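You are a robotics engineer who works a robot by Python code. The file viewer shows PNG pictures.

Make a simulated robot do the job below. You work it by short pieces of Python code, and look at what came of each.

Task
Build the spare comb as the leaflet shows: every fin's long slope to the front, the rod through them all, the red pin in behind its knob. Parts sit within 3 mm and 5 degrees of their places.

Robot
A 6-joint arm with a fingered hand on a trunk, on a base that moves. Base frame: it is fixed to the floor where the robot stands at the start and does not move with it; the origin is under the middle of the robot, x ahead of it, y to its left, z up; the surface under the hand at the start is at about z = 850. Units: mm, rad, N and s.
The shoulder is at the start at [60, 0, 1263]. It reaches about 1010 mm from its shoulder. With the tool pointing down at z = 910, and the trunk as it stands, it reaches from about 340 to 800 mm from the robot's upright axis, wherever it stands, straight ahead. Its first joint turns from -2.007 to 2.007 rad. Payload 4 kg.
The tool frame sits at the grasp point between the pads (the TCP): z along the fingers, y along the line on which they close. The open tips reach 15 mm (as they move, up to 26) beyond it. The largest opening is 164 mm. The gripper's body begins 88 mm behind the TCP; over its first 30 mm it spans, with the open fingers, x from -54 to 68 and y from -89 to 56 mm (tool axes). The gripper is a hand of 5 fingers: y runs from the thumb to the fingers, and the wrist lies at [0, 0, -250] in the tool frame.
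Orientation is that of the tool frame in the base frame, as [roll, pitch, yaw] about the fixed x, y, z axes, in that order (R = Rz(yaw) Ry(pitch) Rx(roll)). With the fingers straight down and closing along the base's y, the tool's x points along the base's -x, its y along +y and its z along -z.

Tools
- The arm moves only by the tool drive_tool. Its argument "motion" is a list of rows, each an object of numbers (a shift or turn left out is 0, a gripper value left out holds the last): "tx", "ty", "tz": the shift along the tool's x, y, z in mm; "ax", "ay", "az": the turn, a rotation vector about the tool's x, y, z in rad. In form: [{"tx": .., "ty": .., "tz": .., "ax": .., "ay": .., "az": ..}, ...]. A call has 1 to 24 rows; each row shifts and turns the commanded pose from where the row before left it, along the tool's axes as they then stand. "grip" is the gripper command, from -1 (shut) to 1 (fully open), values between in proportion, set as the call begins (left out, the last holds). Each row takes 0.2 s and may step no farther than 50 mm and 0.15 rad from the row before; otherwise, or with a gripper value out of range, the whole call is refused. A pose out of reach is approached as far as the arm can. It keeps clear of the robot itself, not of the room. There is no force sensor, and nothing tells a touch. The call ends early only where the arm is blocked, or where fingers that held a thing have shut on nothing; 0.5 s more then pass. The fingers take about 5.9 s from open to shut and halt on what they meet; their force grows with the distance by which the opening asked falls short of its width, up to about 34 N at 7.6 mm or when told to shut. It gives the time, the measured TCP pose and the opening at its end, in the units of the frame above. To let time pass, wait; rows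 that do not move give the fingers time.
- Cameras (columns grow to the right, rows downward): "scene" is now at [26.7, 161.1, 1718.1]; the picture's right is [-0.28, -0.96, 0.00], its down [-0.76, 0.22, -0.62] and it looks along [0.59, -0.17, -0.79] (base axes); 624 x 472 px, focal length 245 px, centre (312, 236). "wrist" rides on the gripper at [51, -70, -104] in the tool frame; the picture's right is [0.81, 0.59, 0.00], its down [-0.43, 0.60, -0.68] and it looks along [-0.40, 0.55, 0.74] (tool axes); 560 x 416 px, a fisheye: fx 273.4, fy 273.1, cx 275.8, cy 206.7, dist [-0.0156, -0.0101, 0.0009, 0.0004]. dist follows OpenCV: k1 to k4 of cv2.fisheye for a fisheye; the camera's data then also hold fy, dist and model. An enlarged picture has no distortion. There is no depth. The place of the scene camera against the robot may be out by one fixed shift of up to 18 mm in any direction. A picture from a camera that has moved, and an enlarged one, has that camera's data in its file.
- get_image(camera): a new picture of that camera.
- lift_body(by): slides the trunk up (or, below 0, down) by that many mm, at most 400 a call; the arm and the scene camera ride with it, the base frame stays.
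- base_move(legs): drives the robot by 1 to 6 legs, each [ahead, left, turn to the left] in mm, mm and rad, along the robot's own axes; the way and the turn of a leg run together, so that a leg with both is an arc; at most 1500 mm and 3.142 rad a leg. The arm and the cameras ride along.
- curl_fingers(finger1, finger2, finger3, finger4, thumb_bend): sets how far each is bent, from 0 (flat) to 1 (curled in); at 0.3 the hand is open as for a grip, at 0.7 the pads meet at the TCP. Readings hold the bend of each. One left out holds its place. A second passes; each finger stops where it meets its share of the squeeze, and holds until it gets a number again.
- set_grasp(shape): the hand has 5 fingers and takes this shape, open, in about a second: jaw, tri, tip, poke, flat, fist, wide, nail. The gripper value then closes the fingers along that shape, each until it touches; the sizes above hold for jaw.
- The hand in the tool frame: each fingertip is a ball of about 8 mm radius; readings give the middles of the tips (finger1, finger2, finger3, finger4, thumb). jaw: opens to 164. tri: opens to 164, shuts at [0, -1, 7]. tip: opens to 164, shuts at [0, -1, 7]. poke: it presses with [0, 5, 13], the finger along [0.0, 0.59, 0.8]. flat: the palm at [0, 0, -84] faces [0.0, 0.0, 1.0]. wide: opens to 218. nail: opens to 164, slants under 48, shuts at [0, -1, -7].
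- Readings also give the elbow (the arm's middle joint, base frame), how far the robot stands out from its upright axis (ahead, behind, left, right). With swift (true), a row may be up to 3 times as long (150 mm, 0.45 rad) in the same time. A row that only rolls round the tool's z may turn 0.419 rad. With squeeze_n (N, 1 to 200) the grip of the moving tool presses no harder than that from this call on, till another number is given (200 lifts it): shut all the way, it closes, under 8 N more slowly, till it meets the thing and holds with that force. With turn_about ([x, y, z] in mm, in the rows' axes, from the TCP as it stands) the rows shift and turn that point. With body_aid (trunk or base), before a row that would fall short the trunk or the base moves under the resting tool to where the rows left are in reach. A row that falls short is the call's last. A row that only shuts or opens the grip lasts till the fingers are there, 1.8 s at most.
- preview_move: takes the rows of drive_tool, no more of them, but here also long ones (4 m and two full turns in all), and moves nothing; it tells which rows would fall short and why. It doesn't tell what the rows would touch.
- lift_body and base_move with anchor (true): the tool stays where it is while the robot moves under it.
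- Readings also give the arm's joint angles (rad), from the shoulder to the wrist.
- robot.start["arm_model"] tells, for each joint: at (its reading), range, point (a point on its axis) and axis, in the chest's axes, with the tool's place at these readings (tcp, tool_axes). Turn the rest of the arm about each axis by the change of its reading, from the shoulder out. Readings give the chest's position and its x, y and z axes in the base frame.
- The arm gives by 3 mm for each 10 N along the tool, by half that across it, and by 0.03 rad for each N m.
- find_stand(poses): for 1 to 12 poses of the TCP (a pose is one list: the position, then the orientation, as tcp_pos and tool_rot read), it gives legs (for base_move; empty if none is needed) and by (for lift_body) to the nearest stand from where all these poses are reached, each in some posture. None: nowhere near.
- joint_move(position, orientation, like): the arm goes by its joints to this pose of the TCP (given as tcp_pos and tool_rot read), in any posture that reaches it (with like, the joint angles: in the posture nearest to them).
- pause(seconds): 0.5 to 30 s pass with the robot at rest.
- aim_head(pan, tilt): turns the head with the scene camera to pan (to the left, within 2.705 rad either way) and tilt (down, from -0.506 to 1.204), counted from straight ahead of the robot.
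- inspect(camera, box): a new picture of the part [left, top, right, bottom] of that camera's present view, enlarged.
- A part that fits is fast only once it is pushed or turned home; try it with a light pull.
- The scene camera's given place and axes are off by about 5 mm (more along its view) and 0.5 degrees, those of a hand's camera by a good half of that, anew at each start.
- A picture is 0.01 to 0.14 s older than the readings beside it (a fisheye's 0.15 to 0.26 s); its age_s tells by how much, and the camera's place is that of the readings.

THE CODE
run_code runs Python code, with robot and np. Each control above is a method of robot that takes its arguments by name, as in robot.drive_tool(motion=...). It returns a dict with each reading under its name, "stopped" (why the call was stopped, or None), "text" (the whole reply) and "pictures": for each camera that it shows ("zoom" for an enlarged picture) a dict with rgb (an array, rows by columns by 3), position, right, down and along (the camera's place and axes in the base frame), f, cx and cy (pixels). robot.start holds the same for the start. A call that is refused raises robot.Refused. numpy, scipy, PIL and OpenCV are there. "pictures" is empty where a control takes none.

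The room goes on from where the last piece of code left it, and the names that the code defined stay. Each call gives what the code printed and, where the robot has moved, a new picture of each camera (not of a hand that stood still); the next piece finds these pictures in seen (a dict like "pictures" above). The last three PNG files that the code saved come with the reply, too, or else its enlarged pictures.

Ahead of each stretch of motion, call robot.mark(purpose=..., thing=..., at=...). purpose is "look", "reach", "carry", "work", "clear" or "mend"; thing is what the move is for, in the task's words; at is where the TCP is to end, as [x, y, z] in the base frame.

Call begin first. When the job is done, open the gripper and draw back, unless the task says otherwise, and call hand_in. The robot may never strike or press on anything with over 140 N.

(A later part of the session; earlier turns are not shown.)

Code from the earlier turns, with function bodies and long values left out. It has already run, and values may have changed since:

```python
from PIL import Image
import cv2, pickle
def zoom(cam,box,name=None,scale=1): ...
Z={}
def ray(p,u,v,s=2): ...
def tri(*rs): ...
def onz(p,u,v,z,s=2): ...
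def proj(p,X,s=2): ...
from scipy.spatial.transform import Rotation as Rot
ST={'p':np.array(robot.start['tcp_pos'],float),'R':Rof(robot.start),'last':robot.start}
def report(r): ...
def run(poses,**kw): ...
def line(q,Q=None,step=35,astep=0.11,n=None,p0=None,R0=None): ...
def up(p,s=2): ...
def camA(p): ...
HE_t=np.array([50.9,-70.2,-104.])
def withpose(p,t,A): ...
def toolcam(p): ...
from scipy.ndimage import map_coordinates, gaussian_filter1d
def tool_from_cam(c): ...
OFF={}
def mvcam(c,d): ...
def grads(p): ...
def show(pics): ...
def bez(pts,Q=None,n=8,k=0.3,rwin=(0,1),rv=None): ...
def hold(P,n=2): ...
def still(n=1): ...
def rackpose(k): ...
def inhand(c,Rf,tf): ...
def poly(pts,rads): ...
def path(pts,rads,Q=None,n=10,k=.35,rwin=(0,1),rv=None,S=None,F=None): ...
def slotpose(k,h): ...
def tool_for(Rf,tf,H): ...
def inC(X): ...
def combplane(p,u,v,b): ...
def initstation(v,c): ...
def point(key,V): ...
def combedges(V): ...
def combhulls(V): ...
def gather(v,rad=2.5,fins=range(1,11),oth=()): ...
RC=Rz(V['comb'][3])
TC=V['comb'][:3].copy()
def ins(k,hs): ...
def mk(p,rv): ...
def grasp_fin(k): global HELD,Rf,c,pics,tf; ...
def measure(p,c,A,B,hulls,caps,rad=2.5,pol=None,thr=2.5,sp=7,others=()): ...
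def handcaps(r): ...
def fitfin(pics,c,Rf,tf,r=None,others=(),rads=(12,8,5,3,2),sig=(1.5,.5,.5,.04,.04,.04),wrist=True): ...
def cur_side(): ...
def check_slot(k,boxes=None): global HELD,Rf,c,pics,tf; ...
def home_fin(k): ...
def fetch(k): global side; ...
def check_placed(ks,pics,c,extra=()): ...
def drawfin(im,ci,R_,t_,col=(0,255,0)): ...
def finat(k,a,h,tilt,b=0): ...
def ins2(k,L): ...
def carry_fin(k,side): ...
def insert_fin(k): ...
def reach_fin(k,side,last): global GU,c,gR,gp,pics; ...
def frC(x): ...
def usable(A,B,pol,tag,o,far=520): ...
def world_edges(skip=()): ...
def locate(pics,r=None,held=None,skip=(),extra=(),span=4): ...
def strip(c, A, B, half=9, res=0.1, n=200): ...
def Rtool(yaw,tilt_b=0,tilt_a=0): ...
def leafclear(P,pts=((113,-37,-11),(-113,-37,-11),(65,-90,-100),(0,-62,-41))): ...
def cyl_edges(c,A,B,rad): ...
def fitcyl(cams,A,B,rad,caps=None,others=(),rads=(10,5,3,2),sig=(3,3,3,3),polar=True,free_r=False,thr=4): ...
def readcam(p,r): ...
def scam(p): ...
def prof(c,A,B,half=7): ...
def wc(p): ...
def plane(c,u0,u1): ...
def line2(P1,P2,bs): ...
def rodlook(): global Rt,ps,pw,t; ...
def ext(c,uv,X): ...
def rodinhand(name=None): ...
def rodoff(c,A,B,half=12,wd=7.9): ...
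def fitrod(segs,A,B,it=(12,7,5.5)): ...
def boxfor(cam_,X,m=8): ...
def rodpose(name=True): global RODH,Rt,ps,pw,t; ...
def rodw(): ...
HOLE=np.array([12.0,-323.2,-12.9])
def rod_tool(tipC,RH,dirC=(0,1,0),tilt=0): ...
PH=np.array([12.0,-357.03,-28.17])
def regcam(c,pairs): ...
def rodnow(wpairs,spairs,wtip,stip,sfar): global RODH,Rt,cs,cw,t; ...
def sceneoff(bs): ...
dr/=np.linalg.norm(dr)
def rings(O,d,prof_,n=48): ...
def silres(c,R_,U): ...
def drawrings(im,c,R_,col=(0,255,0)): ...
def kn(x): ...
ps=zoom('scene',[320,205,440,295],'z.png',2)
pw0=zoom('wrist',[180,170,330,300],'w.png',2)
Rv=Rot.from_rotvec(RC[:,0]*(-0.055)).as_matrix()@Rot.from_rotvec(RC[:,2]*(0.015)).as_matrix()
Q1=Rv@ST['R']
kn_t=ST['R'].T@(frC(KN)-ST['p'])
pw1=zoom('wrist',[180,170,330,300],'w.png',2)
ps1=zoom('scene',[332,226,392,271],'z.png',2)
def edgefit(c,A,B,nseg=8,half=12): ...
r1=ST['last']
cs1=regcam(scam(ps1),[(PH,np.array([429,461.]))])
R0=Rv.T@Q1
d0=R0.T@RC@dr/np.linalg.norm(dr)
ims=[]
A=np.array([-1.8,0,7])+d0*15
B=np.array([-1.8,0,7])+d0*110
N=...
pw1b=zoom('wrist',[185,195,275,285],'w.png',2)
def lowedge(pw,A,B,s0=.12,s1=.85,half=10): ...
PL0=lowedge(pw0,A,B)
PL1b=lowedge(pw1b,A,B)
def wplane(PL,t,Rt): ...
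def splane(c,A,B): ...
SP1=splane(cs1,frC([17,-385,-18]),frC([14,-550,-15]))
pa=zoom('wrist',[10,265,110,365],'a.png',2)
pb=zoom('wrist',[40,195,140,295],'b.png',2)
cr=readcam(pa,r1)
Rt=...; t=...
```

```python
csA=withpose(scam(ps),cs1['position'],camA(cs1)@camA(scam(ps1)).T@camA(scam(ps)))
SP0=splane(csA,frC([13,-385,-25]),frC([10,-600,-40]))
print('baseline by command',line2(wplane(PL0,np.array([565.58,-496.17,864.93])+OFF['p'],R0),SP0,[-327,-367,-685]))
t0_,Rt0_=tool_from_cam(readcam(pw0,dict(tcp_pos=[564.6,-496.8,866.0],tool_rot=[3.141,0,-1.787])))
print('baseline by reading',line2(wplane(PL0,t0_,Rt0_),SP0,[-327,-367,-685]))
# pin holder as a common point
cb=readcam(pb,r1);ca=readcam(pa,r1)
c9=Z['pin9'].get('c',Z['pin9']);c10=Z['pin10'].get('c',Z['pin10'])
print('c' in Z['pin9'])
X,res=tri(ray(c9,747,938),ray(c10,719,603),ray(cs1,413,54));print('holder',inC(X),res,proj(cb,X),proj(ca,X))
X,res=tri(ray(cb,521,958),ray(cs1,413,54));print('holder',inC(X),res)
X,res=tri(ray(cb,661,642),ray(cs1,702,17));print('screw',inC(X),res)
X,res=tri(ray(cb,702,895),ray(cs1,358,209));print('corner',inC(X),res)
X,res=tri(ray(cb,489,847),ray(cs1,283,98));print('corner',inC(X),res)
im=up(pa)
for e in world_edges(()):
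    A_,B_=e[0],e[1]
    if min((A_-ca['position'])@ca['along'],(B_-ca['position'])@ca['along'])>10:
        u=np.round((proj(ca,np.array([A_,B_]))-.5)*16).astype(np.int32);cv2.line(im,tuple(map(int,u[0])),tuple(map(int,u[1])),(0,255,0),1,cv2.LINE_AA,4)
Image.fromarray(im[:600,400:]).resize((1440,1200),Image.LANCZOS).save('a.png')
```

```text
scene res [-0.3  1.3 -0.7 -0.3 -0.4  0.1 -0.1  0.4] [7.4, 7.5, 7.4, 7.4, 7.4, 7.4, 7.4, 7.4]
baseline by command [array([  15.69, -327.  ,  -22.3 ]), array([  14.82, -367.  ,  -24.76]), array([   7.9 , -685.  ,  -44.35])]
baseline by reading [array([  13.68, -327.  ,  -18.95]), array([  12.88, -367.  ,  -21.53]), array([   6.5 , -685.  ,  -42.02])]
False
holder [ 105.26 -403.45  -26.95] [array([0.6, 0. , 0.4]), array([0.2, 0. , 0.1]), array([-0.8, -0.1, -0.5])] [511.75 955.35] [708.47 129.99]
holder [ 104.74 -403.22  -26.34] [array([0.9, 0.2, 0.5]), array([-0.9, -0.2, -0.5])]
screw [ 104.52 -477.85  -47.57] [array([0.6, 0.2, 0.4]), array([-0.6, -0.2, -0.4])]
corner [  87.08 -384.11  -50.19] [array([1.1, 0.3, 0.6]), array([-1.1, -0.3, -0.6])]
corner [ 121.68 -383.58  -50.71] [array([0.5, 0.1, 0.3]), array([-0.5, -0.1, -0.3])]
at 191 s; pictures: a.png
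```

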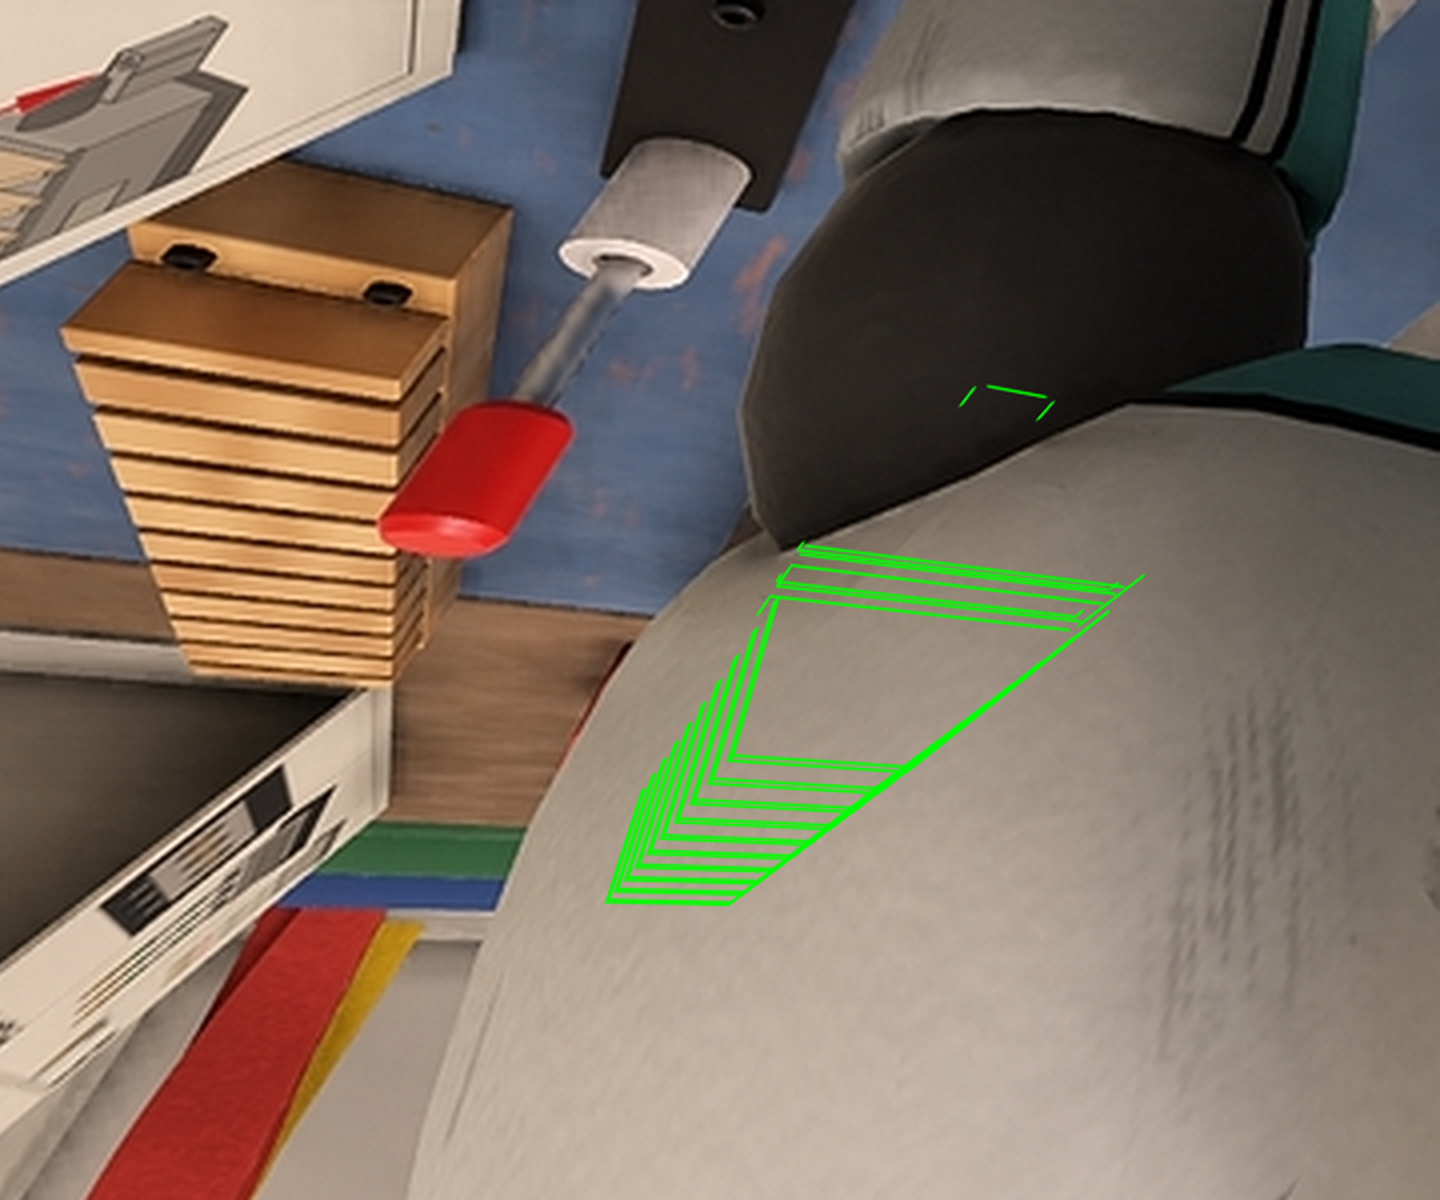

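```python
def aim(tip_now,knob_now,tip_to,knob_to_az=(12,-12.9)):
    T0,K0_=frC(tip_now),frC(knob_now);u=(T0-K0_);L=np.linalg.norm(u);u/=L
    T1=frC(tip_to);v=T1-frC([knob_to_az[0],tip_to[1]-L,knob_to_az[1]]);v/=np.linalg.norm(v)
    Rr=Rot.from_rotvec(np.cross(u,v)).as_matrix()
    pt=ST['p']+OFF['p']
    return T1+Rr@(pt-T0)-OFF['p'],Rr@ST['R']
def measrod(tipb=-335,show=True):
    global pwk,psk,csk,PLk,SPk
    r=ST['last']
    pwk=zoom('wrist',[185,195,275,285],'w.png' if show else None,2);psk=zoom('scene',[332,226,392,271],'z.png' if show else None,2)
    PLk=lowedge(pwk,A,B)
    # follow the scene picture's shift at the pin block against the reference
    g=lambda p:cv2.cvtColor(up(p),cv2.COLOR_RGB2GRAY).astype(np.float32)
    sh,_=cv2.phaseCorrelate(g(ps1)[480:900,100:520],g(psk)[480:900,100:520],cv2.createHanningWindow((420,420),cv2.CV_32F));print('scene shift',np.round(sh,1))
    csk=regcam(scam(psk),[(PH,np.array([429,461.])+sh)])
    SPk=splane(csk,frC([13,-385,-13]),frC([13,-550,-13]))
    t,Rt=tool_from_cam(readcam(pwk,r));L1=line2(wplane(PLk,t,Rt),SPk,[tipb,tipb-359]);print('reading',L1)
    L2=line2(wplane(PLk,ST['p']+OFF['p'],ST['R']),SPk,[tipb,tipb-359]);print('command',L2)
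    return L1,L2
q,Q=aim([18.7,-338.3,-19.5],[11.3,-697,-10.6],[12,-335,-12.6])
print(inC(q)-inC(ST['p']),Rot.from_matrix(RC.T@Q@ST['R'].T@RC).as_rotvec())
robot.mark(purpose='carry',thing='the rod',at=[float(x) for x in q])
r=run(hold(line(q,Q,n=2),2));print(r['fingertips'])
L1,L2=measrod()
pb2=zoom('wrist',[40,195,140,295],'b.png',2)
```

```text
[ 0.67  3.   -2.26] [ 0.03 -0.    0.02]
t 192.1 tcp [569.4, -505.1, 896.5] err [-0.86 -0.67  1.33] rot err mrad [ 0.42 -2.36  1.54] open 21.4 stopped None
[[18.5, -5.7, 5.5], [9.7, 13.9, 4.7], [-12.7, 15.3, 5.0], [-17.9, -5.1, 6.2], [0.1, -16.3, 6.1]]
edge [-3.08  5.1 ] rms 0.042
scene shift [-0.  0.]
reg [0.06 0.   0.04] [-0.08 -0.45  0.13] res [-0.01 -0.02]
scene res [ 0.2  0.1 -0.1 -0.1 -0.1 -0.1 -0.1  0.4] [7.4, 7.4, 7.4, 7.4, 7.4, 7.4, 7.4, 7.4]
reading [array([   9.08, -335.  ,  -10.36]), array([  11.04, -694.  ,  -10.32])]
command [array([  11.02, -335.  ,  -13.73]), array([  12.49, -694.  ,  -12.84])]
at 192 s; pictures: scene, wrist, w.png, z.png, b.png
```

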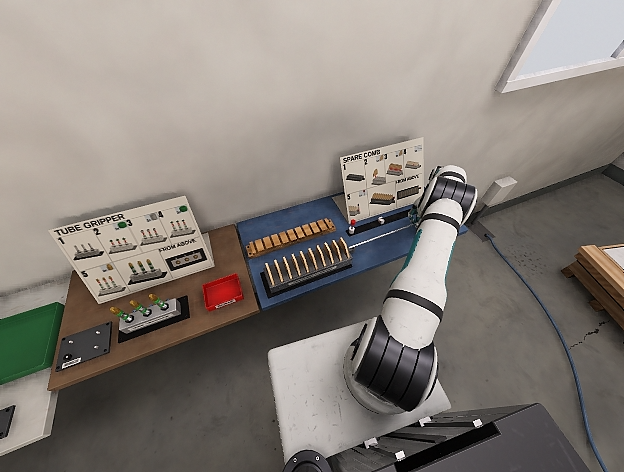

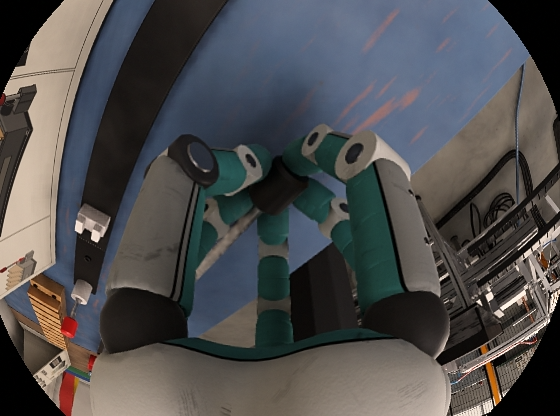

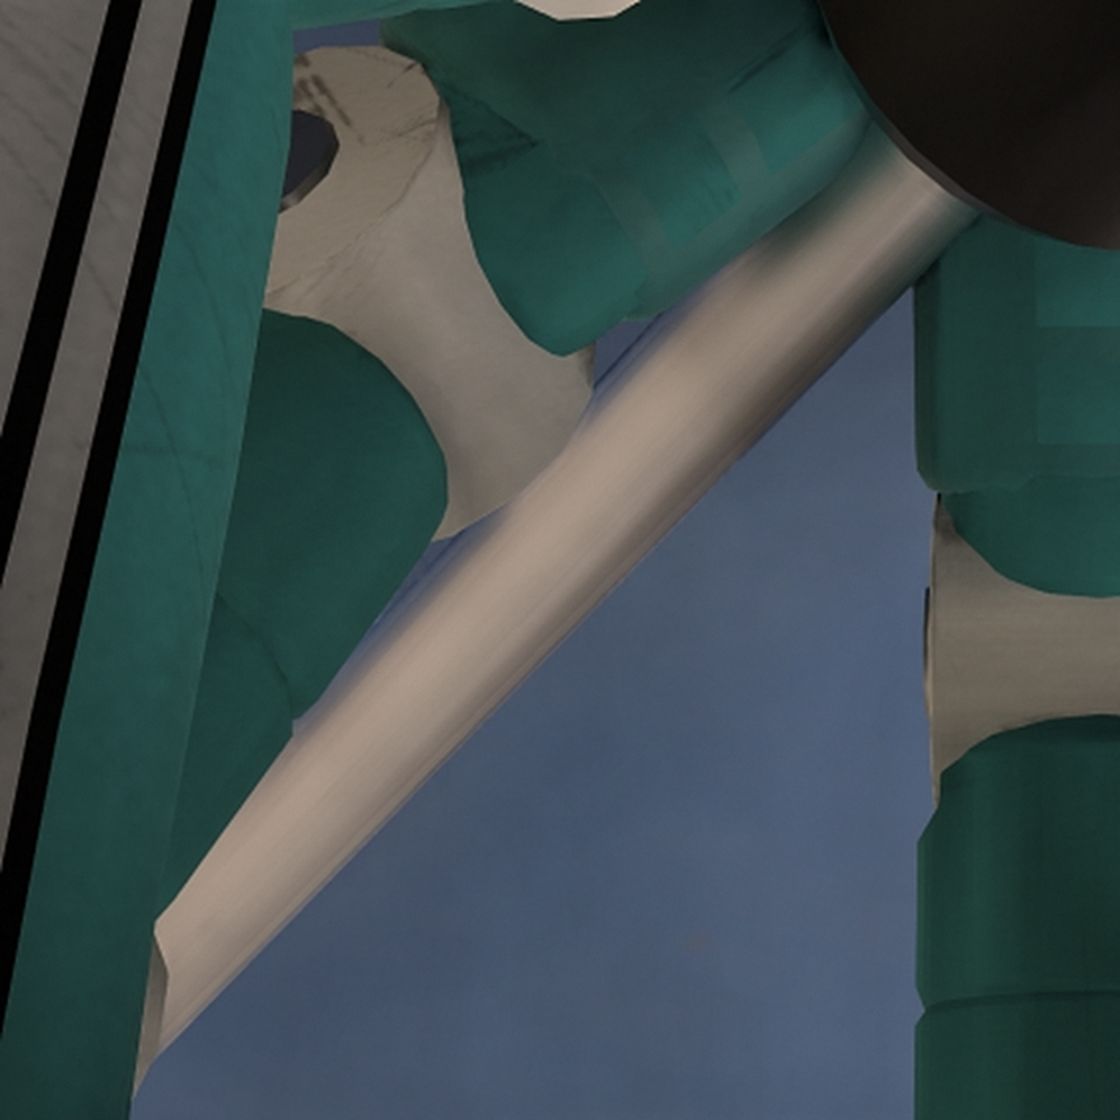

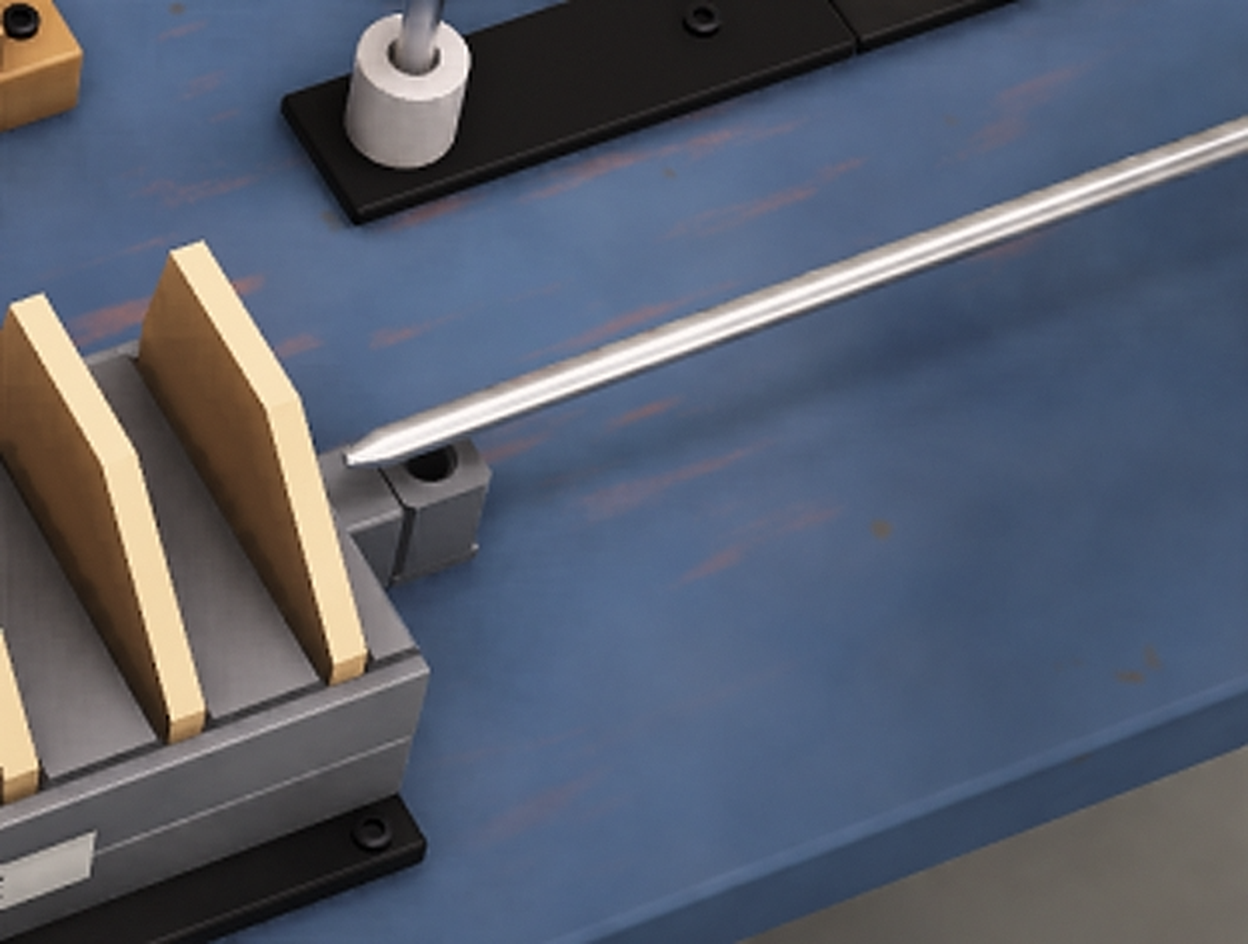

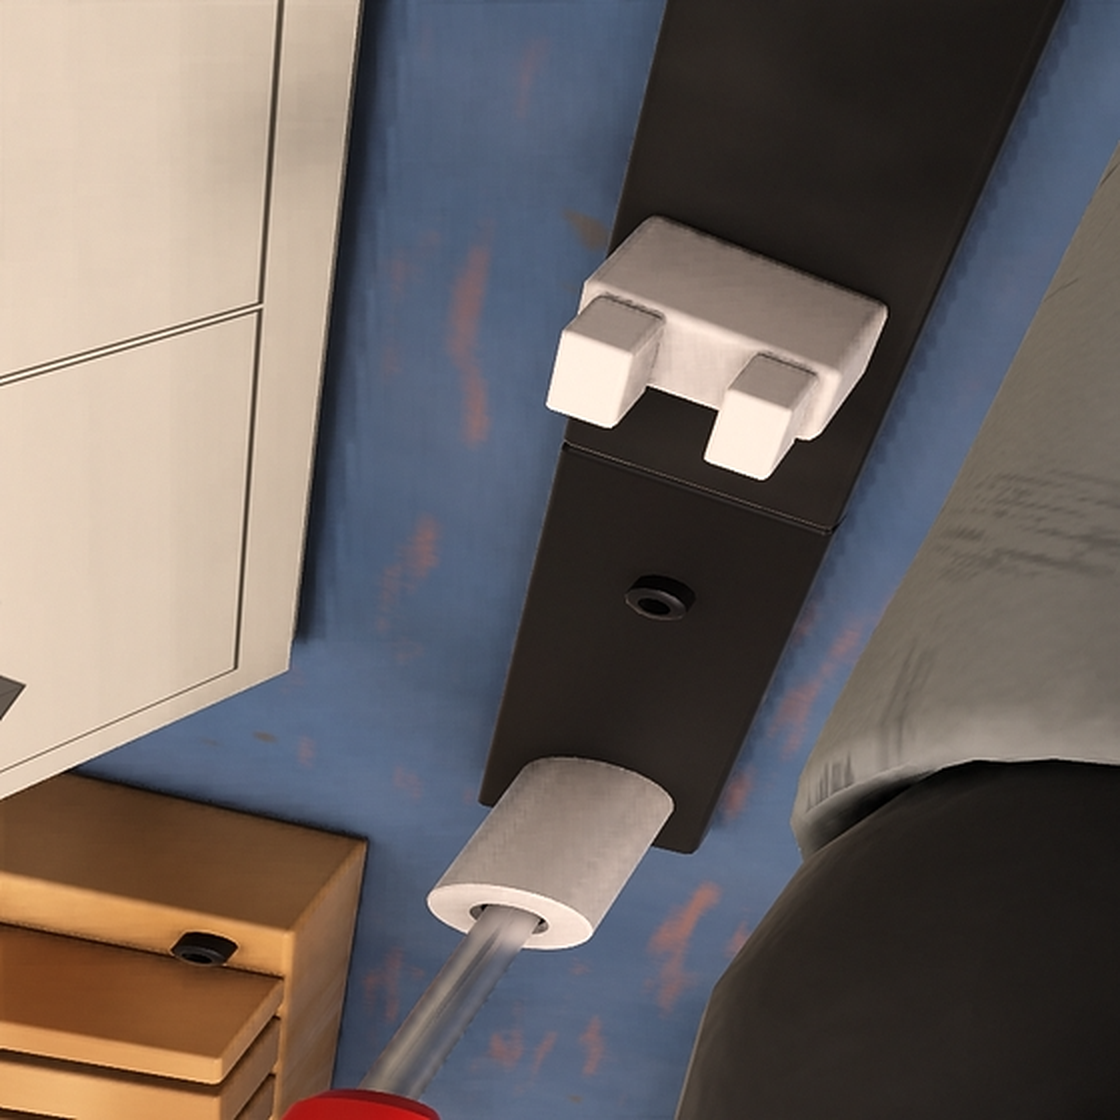

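```python
c2=readcam(pb2,ST['last'])
for da in (0,0.8):
    e=np.array([da,0.2*da,.55*da])
    c=regcam(c2,[(np.array([104.74,-403.22,-26.34])+e,np.array([510,916.])),(np.array([104.52,-477.85,-47.57])+e,np.array([655,603.])),(np.array([87.08,-384.11,-50.19])+e,np.array([696,854.])),(np.array([121.68,-383.58,-50.71])+e,np.array([479,803.]))])
    t,Rt=tool_from_cam(c);print(line2(wplane(PLk,t,Rt),SPk,[-335,-694]))
print(inC(onz(csk,346,459,TC[2]-12.9)))
```

```text
reg [ 1.86  0.55 -0.95] [-0.53  1.12 -7.77] res [-0.43  0.08  1.1  -0.05 -4.36  0.95  2.82 -1.31]
[array([  12.04, -335.  ,  -15.52]), array([  12.49, -694.  ,  -12.85])]
reg [ 2.4   0.74 -0.63] [-0.18  0.65 -8.25] res [-0.47  0.08  0.79 -0.   -4.26  0.96  2.98 -1.35]
[array([  12.36, -335.  ,  -16.08]), array([  12.75, -694.  ,  -13.3 ])]
[  10.03 -335.2   -12.9 ]
at 192 s; pictures: none, as the robot has not moved
```

```python
r=robot.pause(seconds=0.5);ST['last']=r;report(r)
L1,L2=measrod(show=False)
pb3=zoom('wrist',[40,195,140,295],None,2)
g=lambda p:cv2.cvtColor(up(p),cv2.COLOR_RGB2GRAY)
U0=np.array([[521,958],[661,642],[702,895],[489,847]],np.float32);U2=np.array([[510,916.],[655,603],[696,854],[479,803]],np.float32)
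def track(p0,p1,U,G):
    u,st,er=cv2.calcOpticalFlowPyrLK(g(p0),g(p1),np.float32(U).reshape(-1,1,2),np.float32(G).reshape(-1,1,2).copy(),winSize=(61,61),maxLevel=2,flags=cv2.OPTFLOW_USE_INITIAL_FLOW);return u.reshape(-1,2).astype(float)
U2t=track(pb,pb2,U0,U2);U3=track(pb,pb3,U0,U2);print(U2t,U3)
XW=[np.array(x) for x in ([104.74,-403.22,-26.34],[104.52,-477.85,-47.57],[87.08,-384.11,-50.19],[121.68,-383.58,-50.71])]
c=regcam(readcam(pb3,r),list(zip(XW,U3)));t,Rt=tool_from_cam(c);print(line2(wplane(PLk,t,Rt),SPk,[-335,-694]))
c=regcam(cb,list(zip(XW,U0)));t,Rt=tool_from_cam(c);print('before',line2(wplane(PL1b,t,Rt),SP1,[-338,-697]))
```

```text
t 192.6 tcp [569.4, -505.2, 896.5] err [-0.86 -0.77  1.33] rot err mrad [ 0.42 -2.36  1.54] open 21.4 stopped None
edge [-3.07  5.11] rms 0.043
scene shift [-0.1  0. ]
reg [ 0.06 -0.    0.04] [-0.09 -0.47  0.13] res [-0.01 -0.02]
scene res [ 0.2  0.1 -0.2 -0.  -0.1 -0.2  0.   0.2] [7.4, 7.4, 7.4, 7.4, 7.4, 7.4, 7.4, 7.4]
reading [array([   9.13, -335.  ,  -10.17]), array([  11.  , -694.  ,  -10.39])]
command [array([  11.06, -335.  ,  -13.54]), array([  12.45, -694.  ,  -12.91])]
[[510.68 915.45]
 [654.62 603.14]
 [693.46 853.99]
 [479.89 803.11]] [[497.2  899.84]
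 [644.25 587.91]
 [681.86 839.68]
 [467.86 786.74]]
reg [0.82 0.23 0.15] [ 1.77  1.04 -2.26] res [-0.38  0.26  0.25 -0.66 -2.01  0.99  1.82 -0.49]
[array([   9.76, -335.  ,  -11.28]), array([  11.39, -694.  ,  -11.06])]
reg [0.44 0.38 0.06] [ 0.8   1.36 -1.5 ] res [-0.81  0.45  0.3  -0.32 -2.04  0.3   2.3  -0.38]
before [array([  18.46, -338.  ,  -18.95]), array([  11.13, -697.  ,   -9.99])]
at 193 s; pictures: scene, wrist, 400_zoom.png, 401_zoom.png, 402_zoom.png
```

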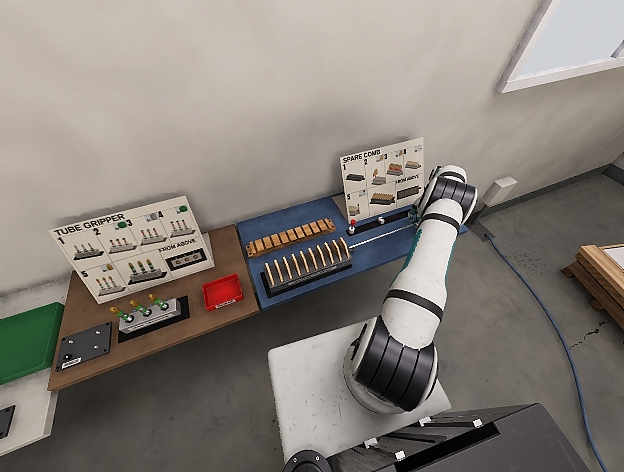

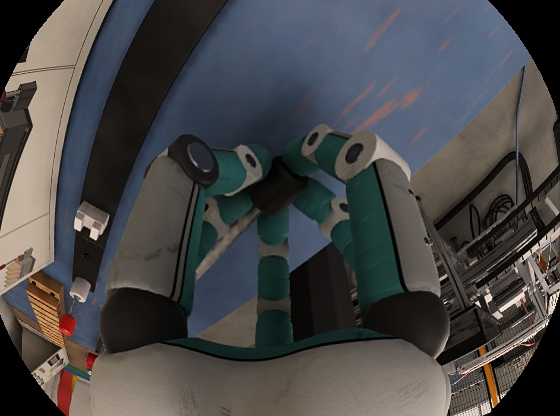

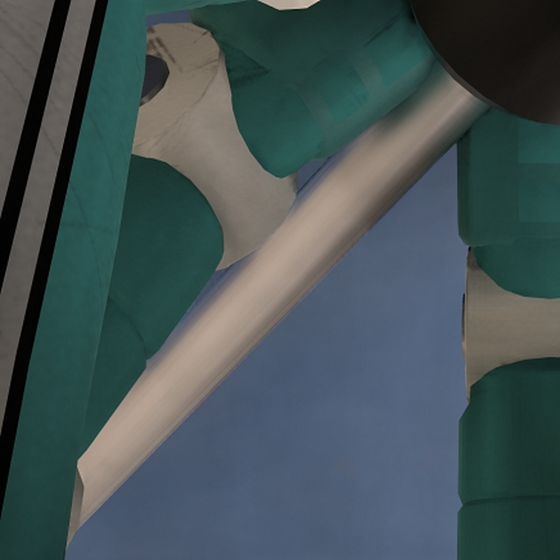

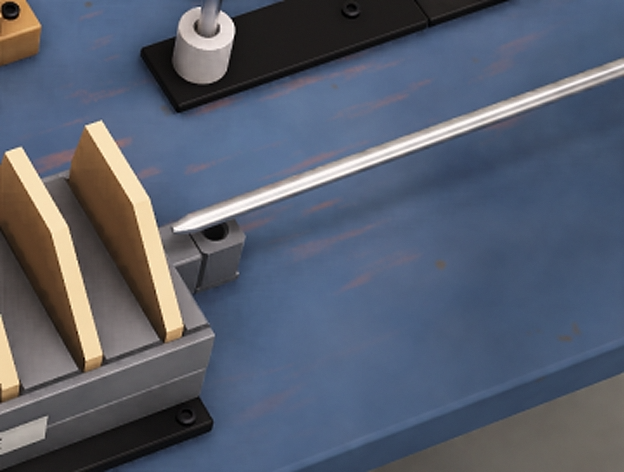

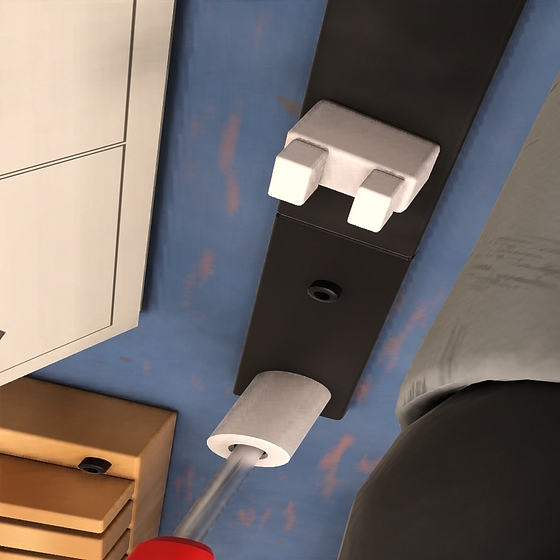

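```python
q,Q=aim([10.1,-335,-12.0],[11.7,-694,-11.6],[12,-332,-12.7])
eb=RC[:,1]
P=[(q,Q)]+[(q+eb*s,Q) for s in (3,7,11,15,17)]
robot.mark(purpose='work',thing='the rod',at=[float(x) for x in P[-1][0]])
r=run(hold(P,2));print(r['fingertips'])
L1,L2=measrod(-315)
```

```text
t 194.4 tcp [569.5, -490.4, 897.2] err [ 1.12 -5.87  3.33] rot err mrad [-10.1   -0.85  -2.99] open 21.0 stopped None
[[20.9, -7.1, 5.7], [12.5, 13.1, 4.6], [-10.5, 14.6, 5.3], [-16.4, -6.5, 5.7], [0.1, -16.3, 6.1]]
edge [-2.91  4.87] rms 0.045
scene shift [-6.7  0.3]
reg [ 0.04 -0.01  0.03] [-0.11 -0.28  0.04] res [-0.   -0.01]
scene res [-0.   0.1 -0.  -0.1  0.  -0.1  0.1 -0. ] [7.4, 7.4, 7.4, 7.4, 7.4, 7.4, 7.4, 7.4]
reading [array([  11.37, -315.  ,  -15.87]), array([  11.28, -674.  ,  -11.18])]
command [array([  11.58, -315.  ,  -16.23]), array([  13.03, -674.  ,  -14.23])]
at 194 s; pictures: scene, wrist, w.png, z.png
```

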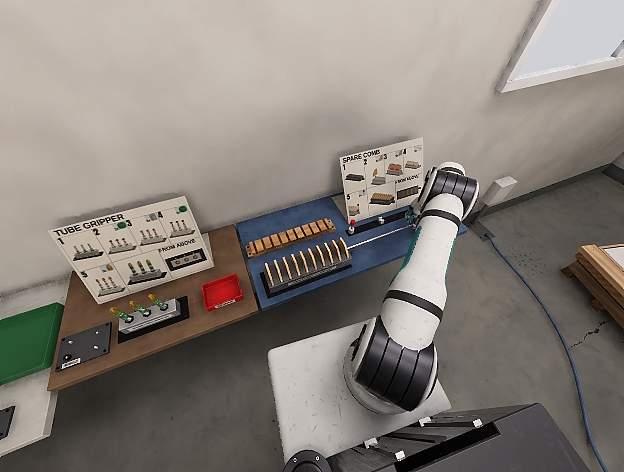

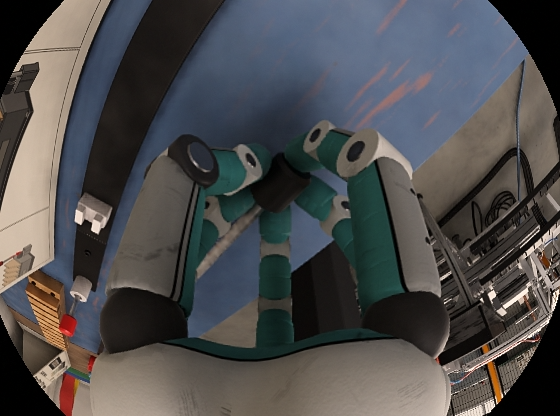

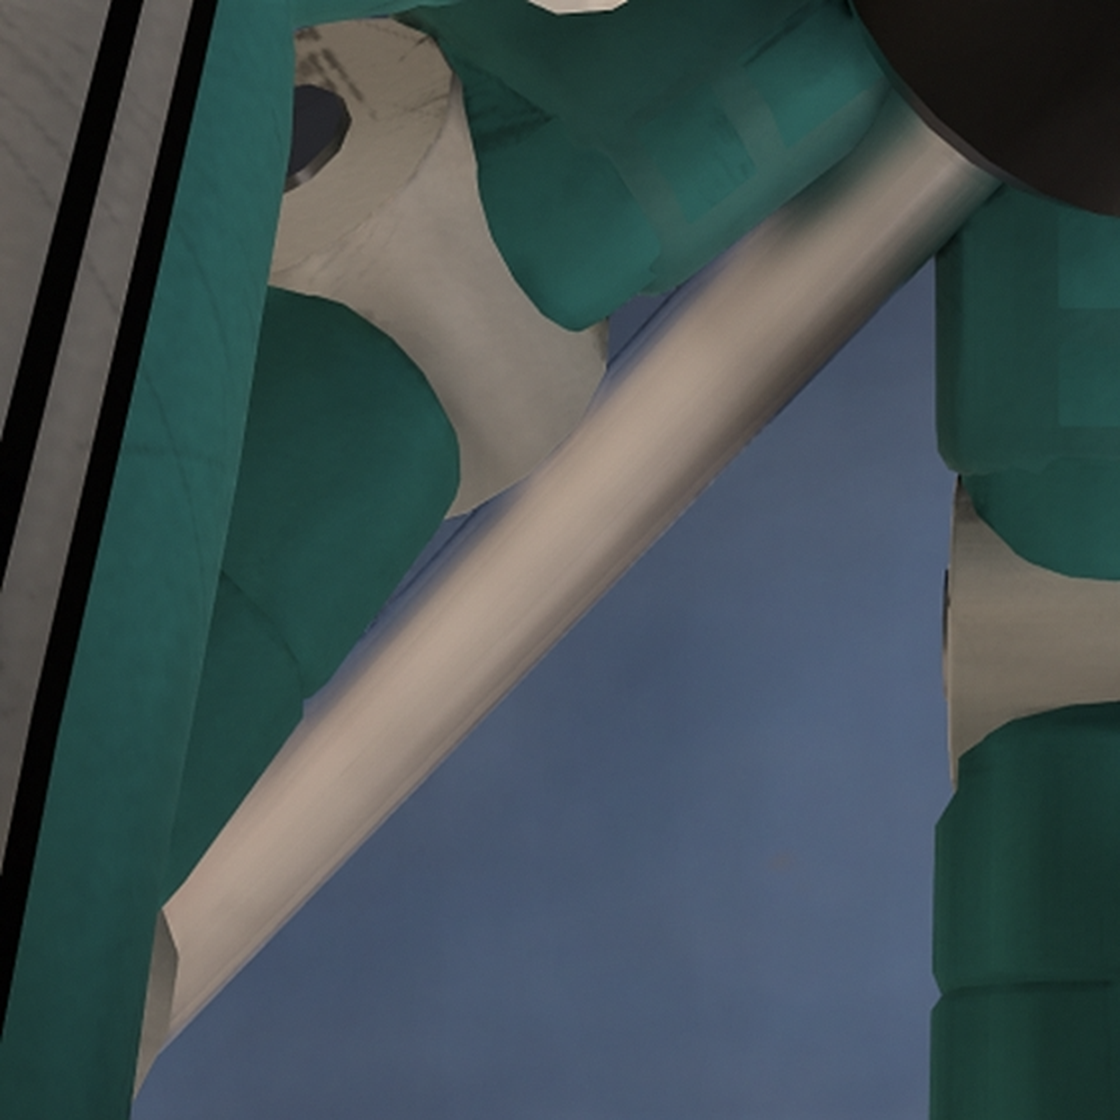

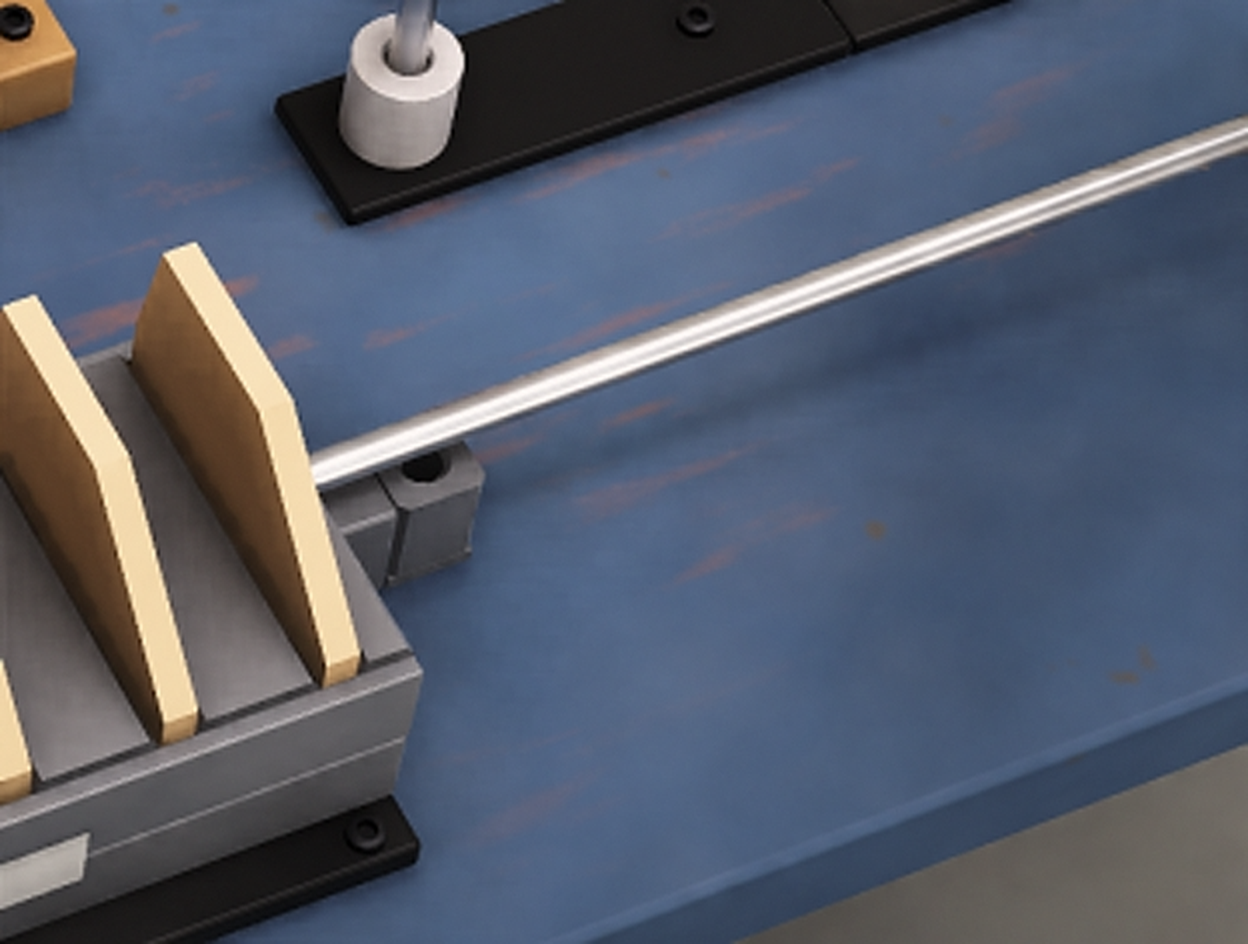

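```python
def regrod(tipb):
    global pbk
    r=ST['last'];pbk=zoom('wrist',[40,195,140,295],None,2);c=readcam(pbk,r)
    G=np.array([proj(c,frC(x)) for x in XW]);U=track(pb,pbk,U0,G)
    c=regcam(c,list(zip(XW,U)));t,Rt=tool_from_cam(c);L=line2(wplane(PLk,t,Rt),SPk,[tipb,tipb-359]);print('registered',L,'tool',inC(t),'rot err',Rot.from_matrix(RC.T@Rt@ST['R'].T@RC).as_rotvec()*1000);return L
L3=regrod(-323)
print([k for k in Z])
ims=[k for k in Z if 'hole' in k.lower()]
print(ims)
Image.fromarray(pbk['rgb']).save('b.png')
```

```text
reg [-0.09 -0.4  -0.56] [ 1.01  2.15 -2.21] res [-0.97  0.62  1.18 -0.9  -2.21  0.5   1.85 -0.23]
registered [array([  11.65, -323.  ,  -16.25]), array([  11.27, -682.  ,  -11.05])] tool [  10.49 -677.51   -7.7 ] rot err [-9.07  3.4  -5.06]
['a', 'b', 'c', 'd', 'e', 'f', 'g', 'h', 'i', 'w0a', 'w0b', 'w0c', 'w0d', 'leaf', 'rod1', 's1hand', 'w1a', 'w1b', 'w1c', 'w1d', 'w1e', 'w2a', 'w2b', 'w2c', 'ph7', 'ph8', 'lf8', 'end9', 'pin9', 'end10', 'pin10', 'tip10', 'r0a', 'r0b', 'r0c', 'spin', 'rest', 'tipview']
[]
at 194 s; pictures: b.png
```

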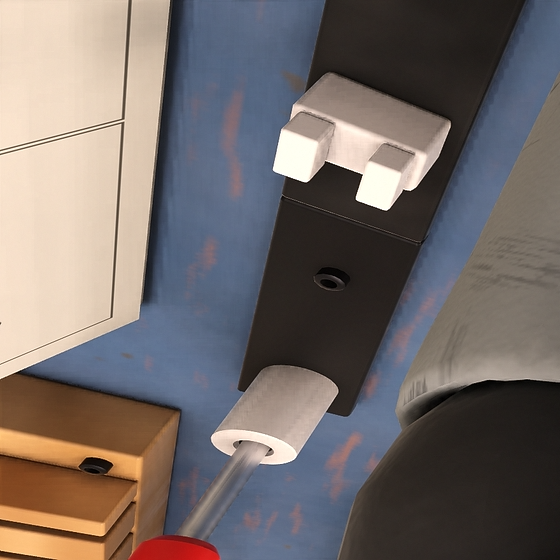

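```python
q,Q=aim([11.6,-315,-16.2],[11.6,-674,-12.4],[12,-328,-12.8],(12,-12.5))
P=[(ST['p']-eb*9,ST['R']),(q,Q),(q+eb*1.5,Q),(q+eb*3,Q)]
robot.mark(purpose='mend',thing='the rod',at=[float(x) for x in P[-1][0]])
r=run(hold(P,3));print(r['fingertips'])
L1,L2=measrod(-323,show=False);L3=regrod(-323)
Image.fromarray(up(psk)).save('z.png')
```

```text
t 196.3 tcp [570.9, -494.0, 894.7] err [1.02 0.47 0.92] rot err mrad [-0.19 -0.58 -2.13] open 20.8 stopped None
[[20.9, -7.1, 5.7], [11.4, 12.6, 4.9], [-10.5, 14.6, 5.3], [-16.4, -6.5, 5.7], [0.1, -16.3, 6.1]]
edge [-3.21  4.83] rms 0.045
scene shift [-0. -0.]
reg [0.06 0.   0.04] [-0.08 -0.45  0.13] res [-0.01 -0.02]
scene res [-0.2  0.  -0.1  0.1  0.3 -0.  -0.1 -0.2] [7.4, 7.4, 7.4, 7.4, 7.4, 7.4, 7.4, 7.4]
reading [array([  14.78, -323.  ,   -9.54]), array([  12.66, -682.  ,  -13.27])]
command [array([  14.84, -323.  ,   -9.64]), array([  13.35, -682.  ,  -14.45])]
reg [-0.12  0.08 -0.16] [ 0.99  1.9  -1.03] res [-0.56  0.54  0.6  -0.56 -2.1   0.66  1.89 -0.54]
registered [array([  14.74, -323.  ,   -9.47]), array([  12.53, -682.  ,  -13.05])] tool [  11.75 -681.22   -9.64] rot err [ 0.8   1.34 -4.13]
at 196 s; pictures: scene, wrist, z.png
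```

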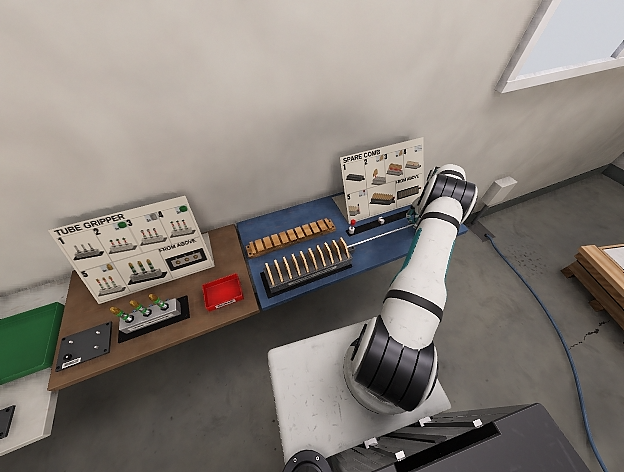

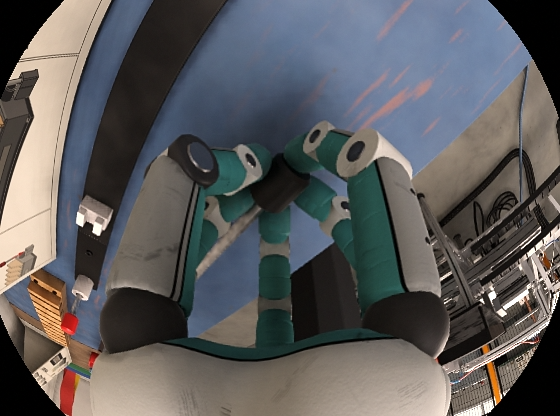

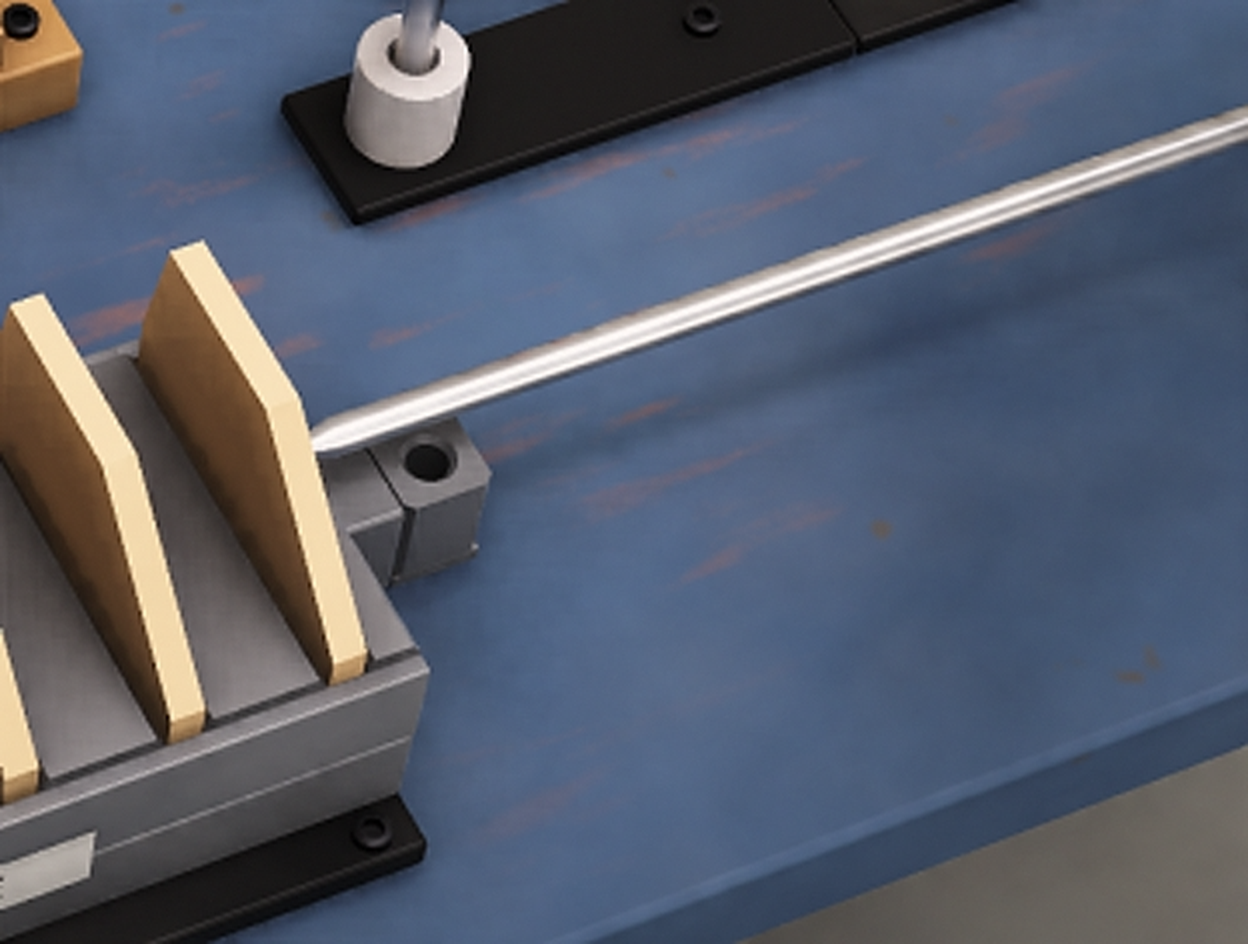

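```python
out=[]
for k in ('end9','end10','tip10','tipview'):
    p=Z[k];c=p.get('c',p);im=up(p)
    drawrings(im,c,rings(frC(HOLE),RC[:,1],[(0,4.65)]));drawrings(im,c,rings(frC(PH),RC[:,2],[(0,4.5)]))
    for X,col in (([11.6,-323.2,-16.2],(255,0,0)),([14.7,-323.2,-9.5],(255,255,0))): drawrings(im,c,rings(frC(X),RC[:,1],[(0,1.6)]),col)
    u=proj(c,frC((np.array(HOLE)+PH)/2)).astype(int);print(k,inC(c['position']),u)
    out.append(np.array(Image.fromarray(im).crop((u[0]-300,u[1]-300,u[0]+300,u[1]+300))))
Image.fromarray(np.vstack([np.hstack(out[:2]),np.hstack(out[2:])])).save('a.png')
print(inC(onz(csk,301,450,TC[2]-9.5)))
```

```text
end9 [ -36.17 -343.3   178.87] [465 521]
end10 [ -31.71 -378.05  181.73] [327 316]
tip10 [ -31.71 -378.05  181.73] [1455 1212]
tipview [ 121.09 -783.4   122.26] [ 670 1181]
[  13.39 -326.54   -9.5 ]
at 196 s; pictures: a.png
```

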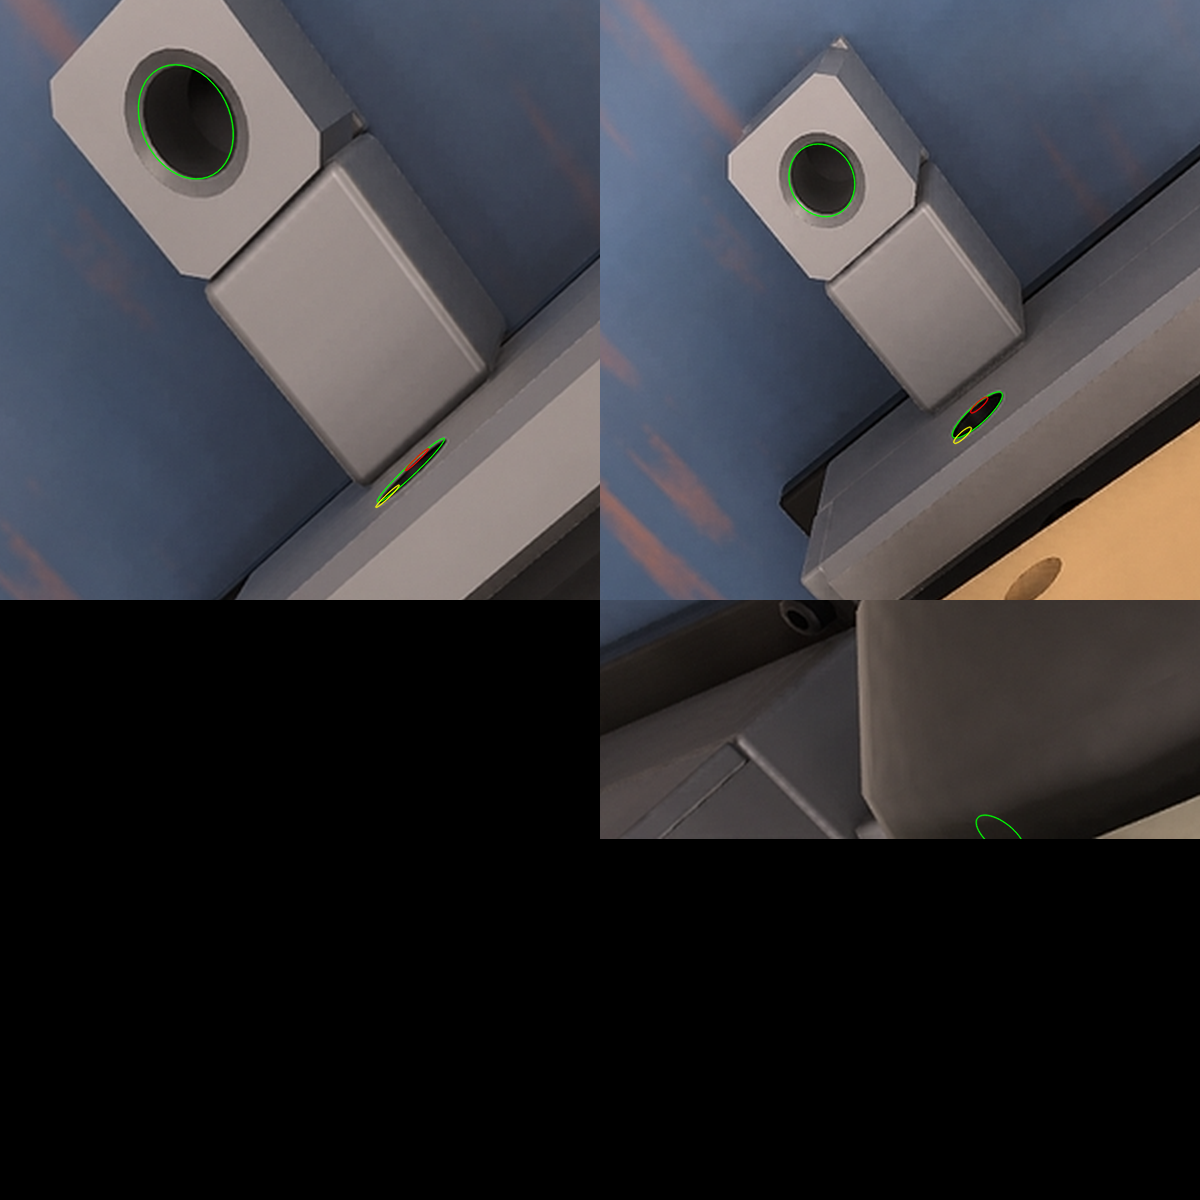

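```python
Ta,Ka=L3
f=lambda b:frC(Ta+(Ka-Ta)*(b-Ta[1])/(Ka[1]-Ta[1]))
S,w,N=strip(csk,f(-320),f(-440),9,.05,1200);S=S.astype(np.uint8).copy()
for k in range(-8,9):
    y=int((k+9)/.05);cv2.line(S,(0,y),(12,y),(255,255,0),1);cv2.putText(S,str(k),(14,y+4),0,.35,(255,0,0));cv2.line(S,(1188,y),(1200,y),(255,255,0),1)
Image.fromarray(S).save('a.png');print(RC.T@N)
S,w,N=strip(csk,f(-385),f(-500),6,.5,100);print(np.c_[w,S.mean(1)].round(1))
```

```text
[ 0.86 -0.01  0.51]
[[ -6.   78.   93.3 120.6]
 [ -5.5  79.3  95.1 122.5]
 [ -5.   78.7  93.3 119.1]
 [ -4.5  69.   79.7 100.7]
 [ -4.   69.7  74.6  88.3]
 [ -3.5  99.6  98.6 105. ]
 [ -3.  172.2 167.1 167.2]
 [ -2.5 241.9 235.8 232.9]
 [ -2.  241.1 235.  232. ]
 [ -1.5 206.3 200.4 198.9]
 [ -1.  197.6 191.9 191.3]
 [ -0.5 224.1 218.6 217.6]
 [  0.  252.2 247.4 245.2]
 [  0.5 253.9 249.1 246.5]
 [  1.  229.2 222.2 219.3]
 [  1.5 195.9 187.3 183. ]
 [  2.  181.2 170.9 164.3]
 [  2.5 172.5 162.3 155.4]
 [  3.  148.2 143.2 143.5]
 [  3.5 106.9 112.4 127.2]
 [  4.   86.6 101.2 127.7]
 [  4.5  86.3 104.4 134.8]
 [  5.   86.2 104.9 135.6]
 [  5.5  86.3 105.  135.7]
 [  6.   86.6 105.4 135.9]]
at 196 s; pictures: a.png
```

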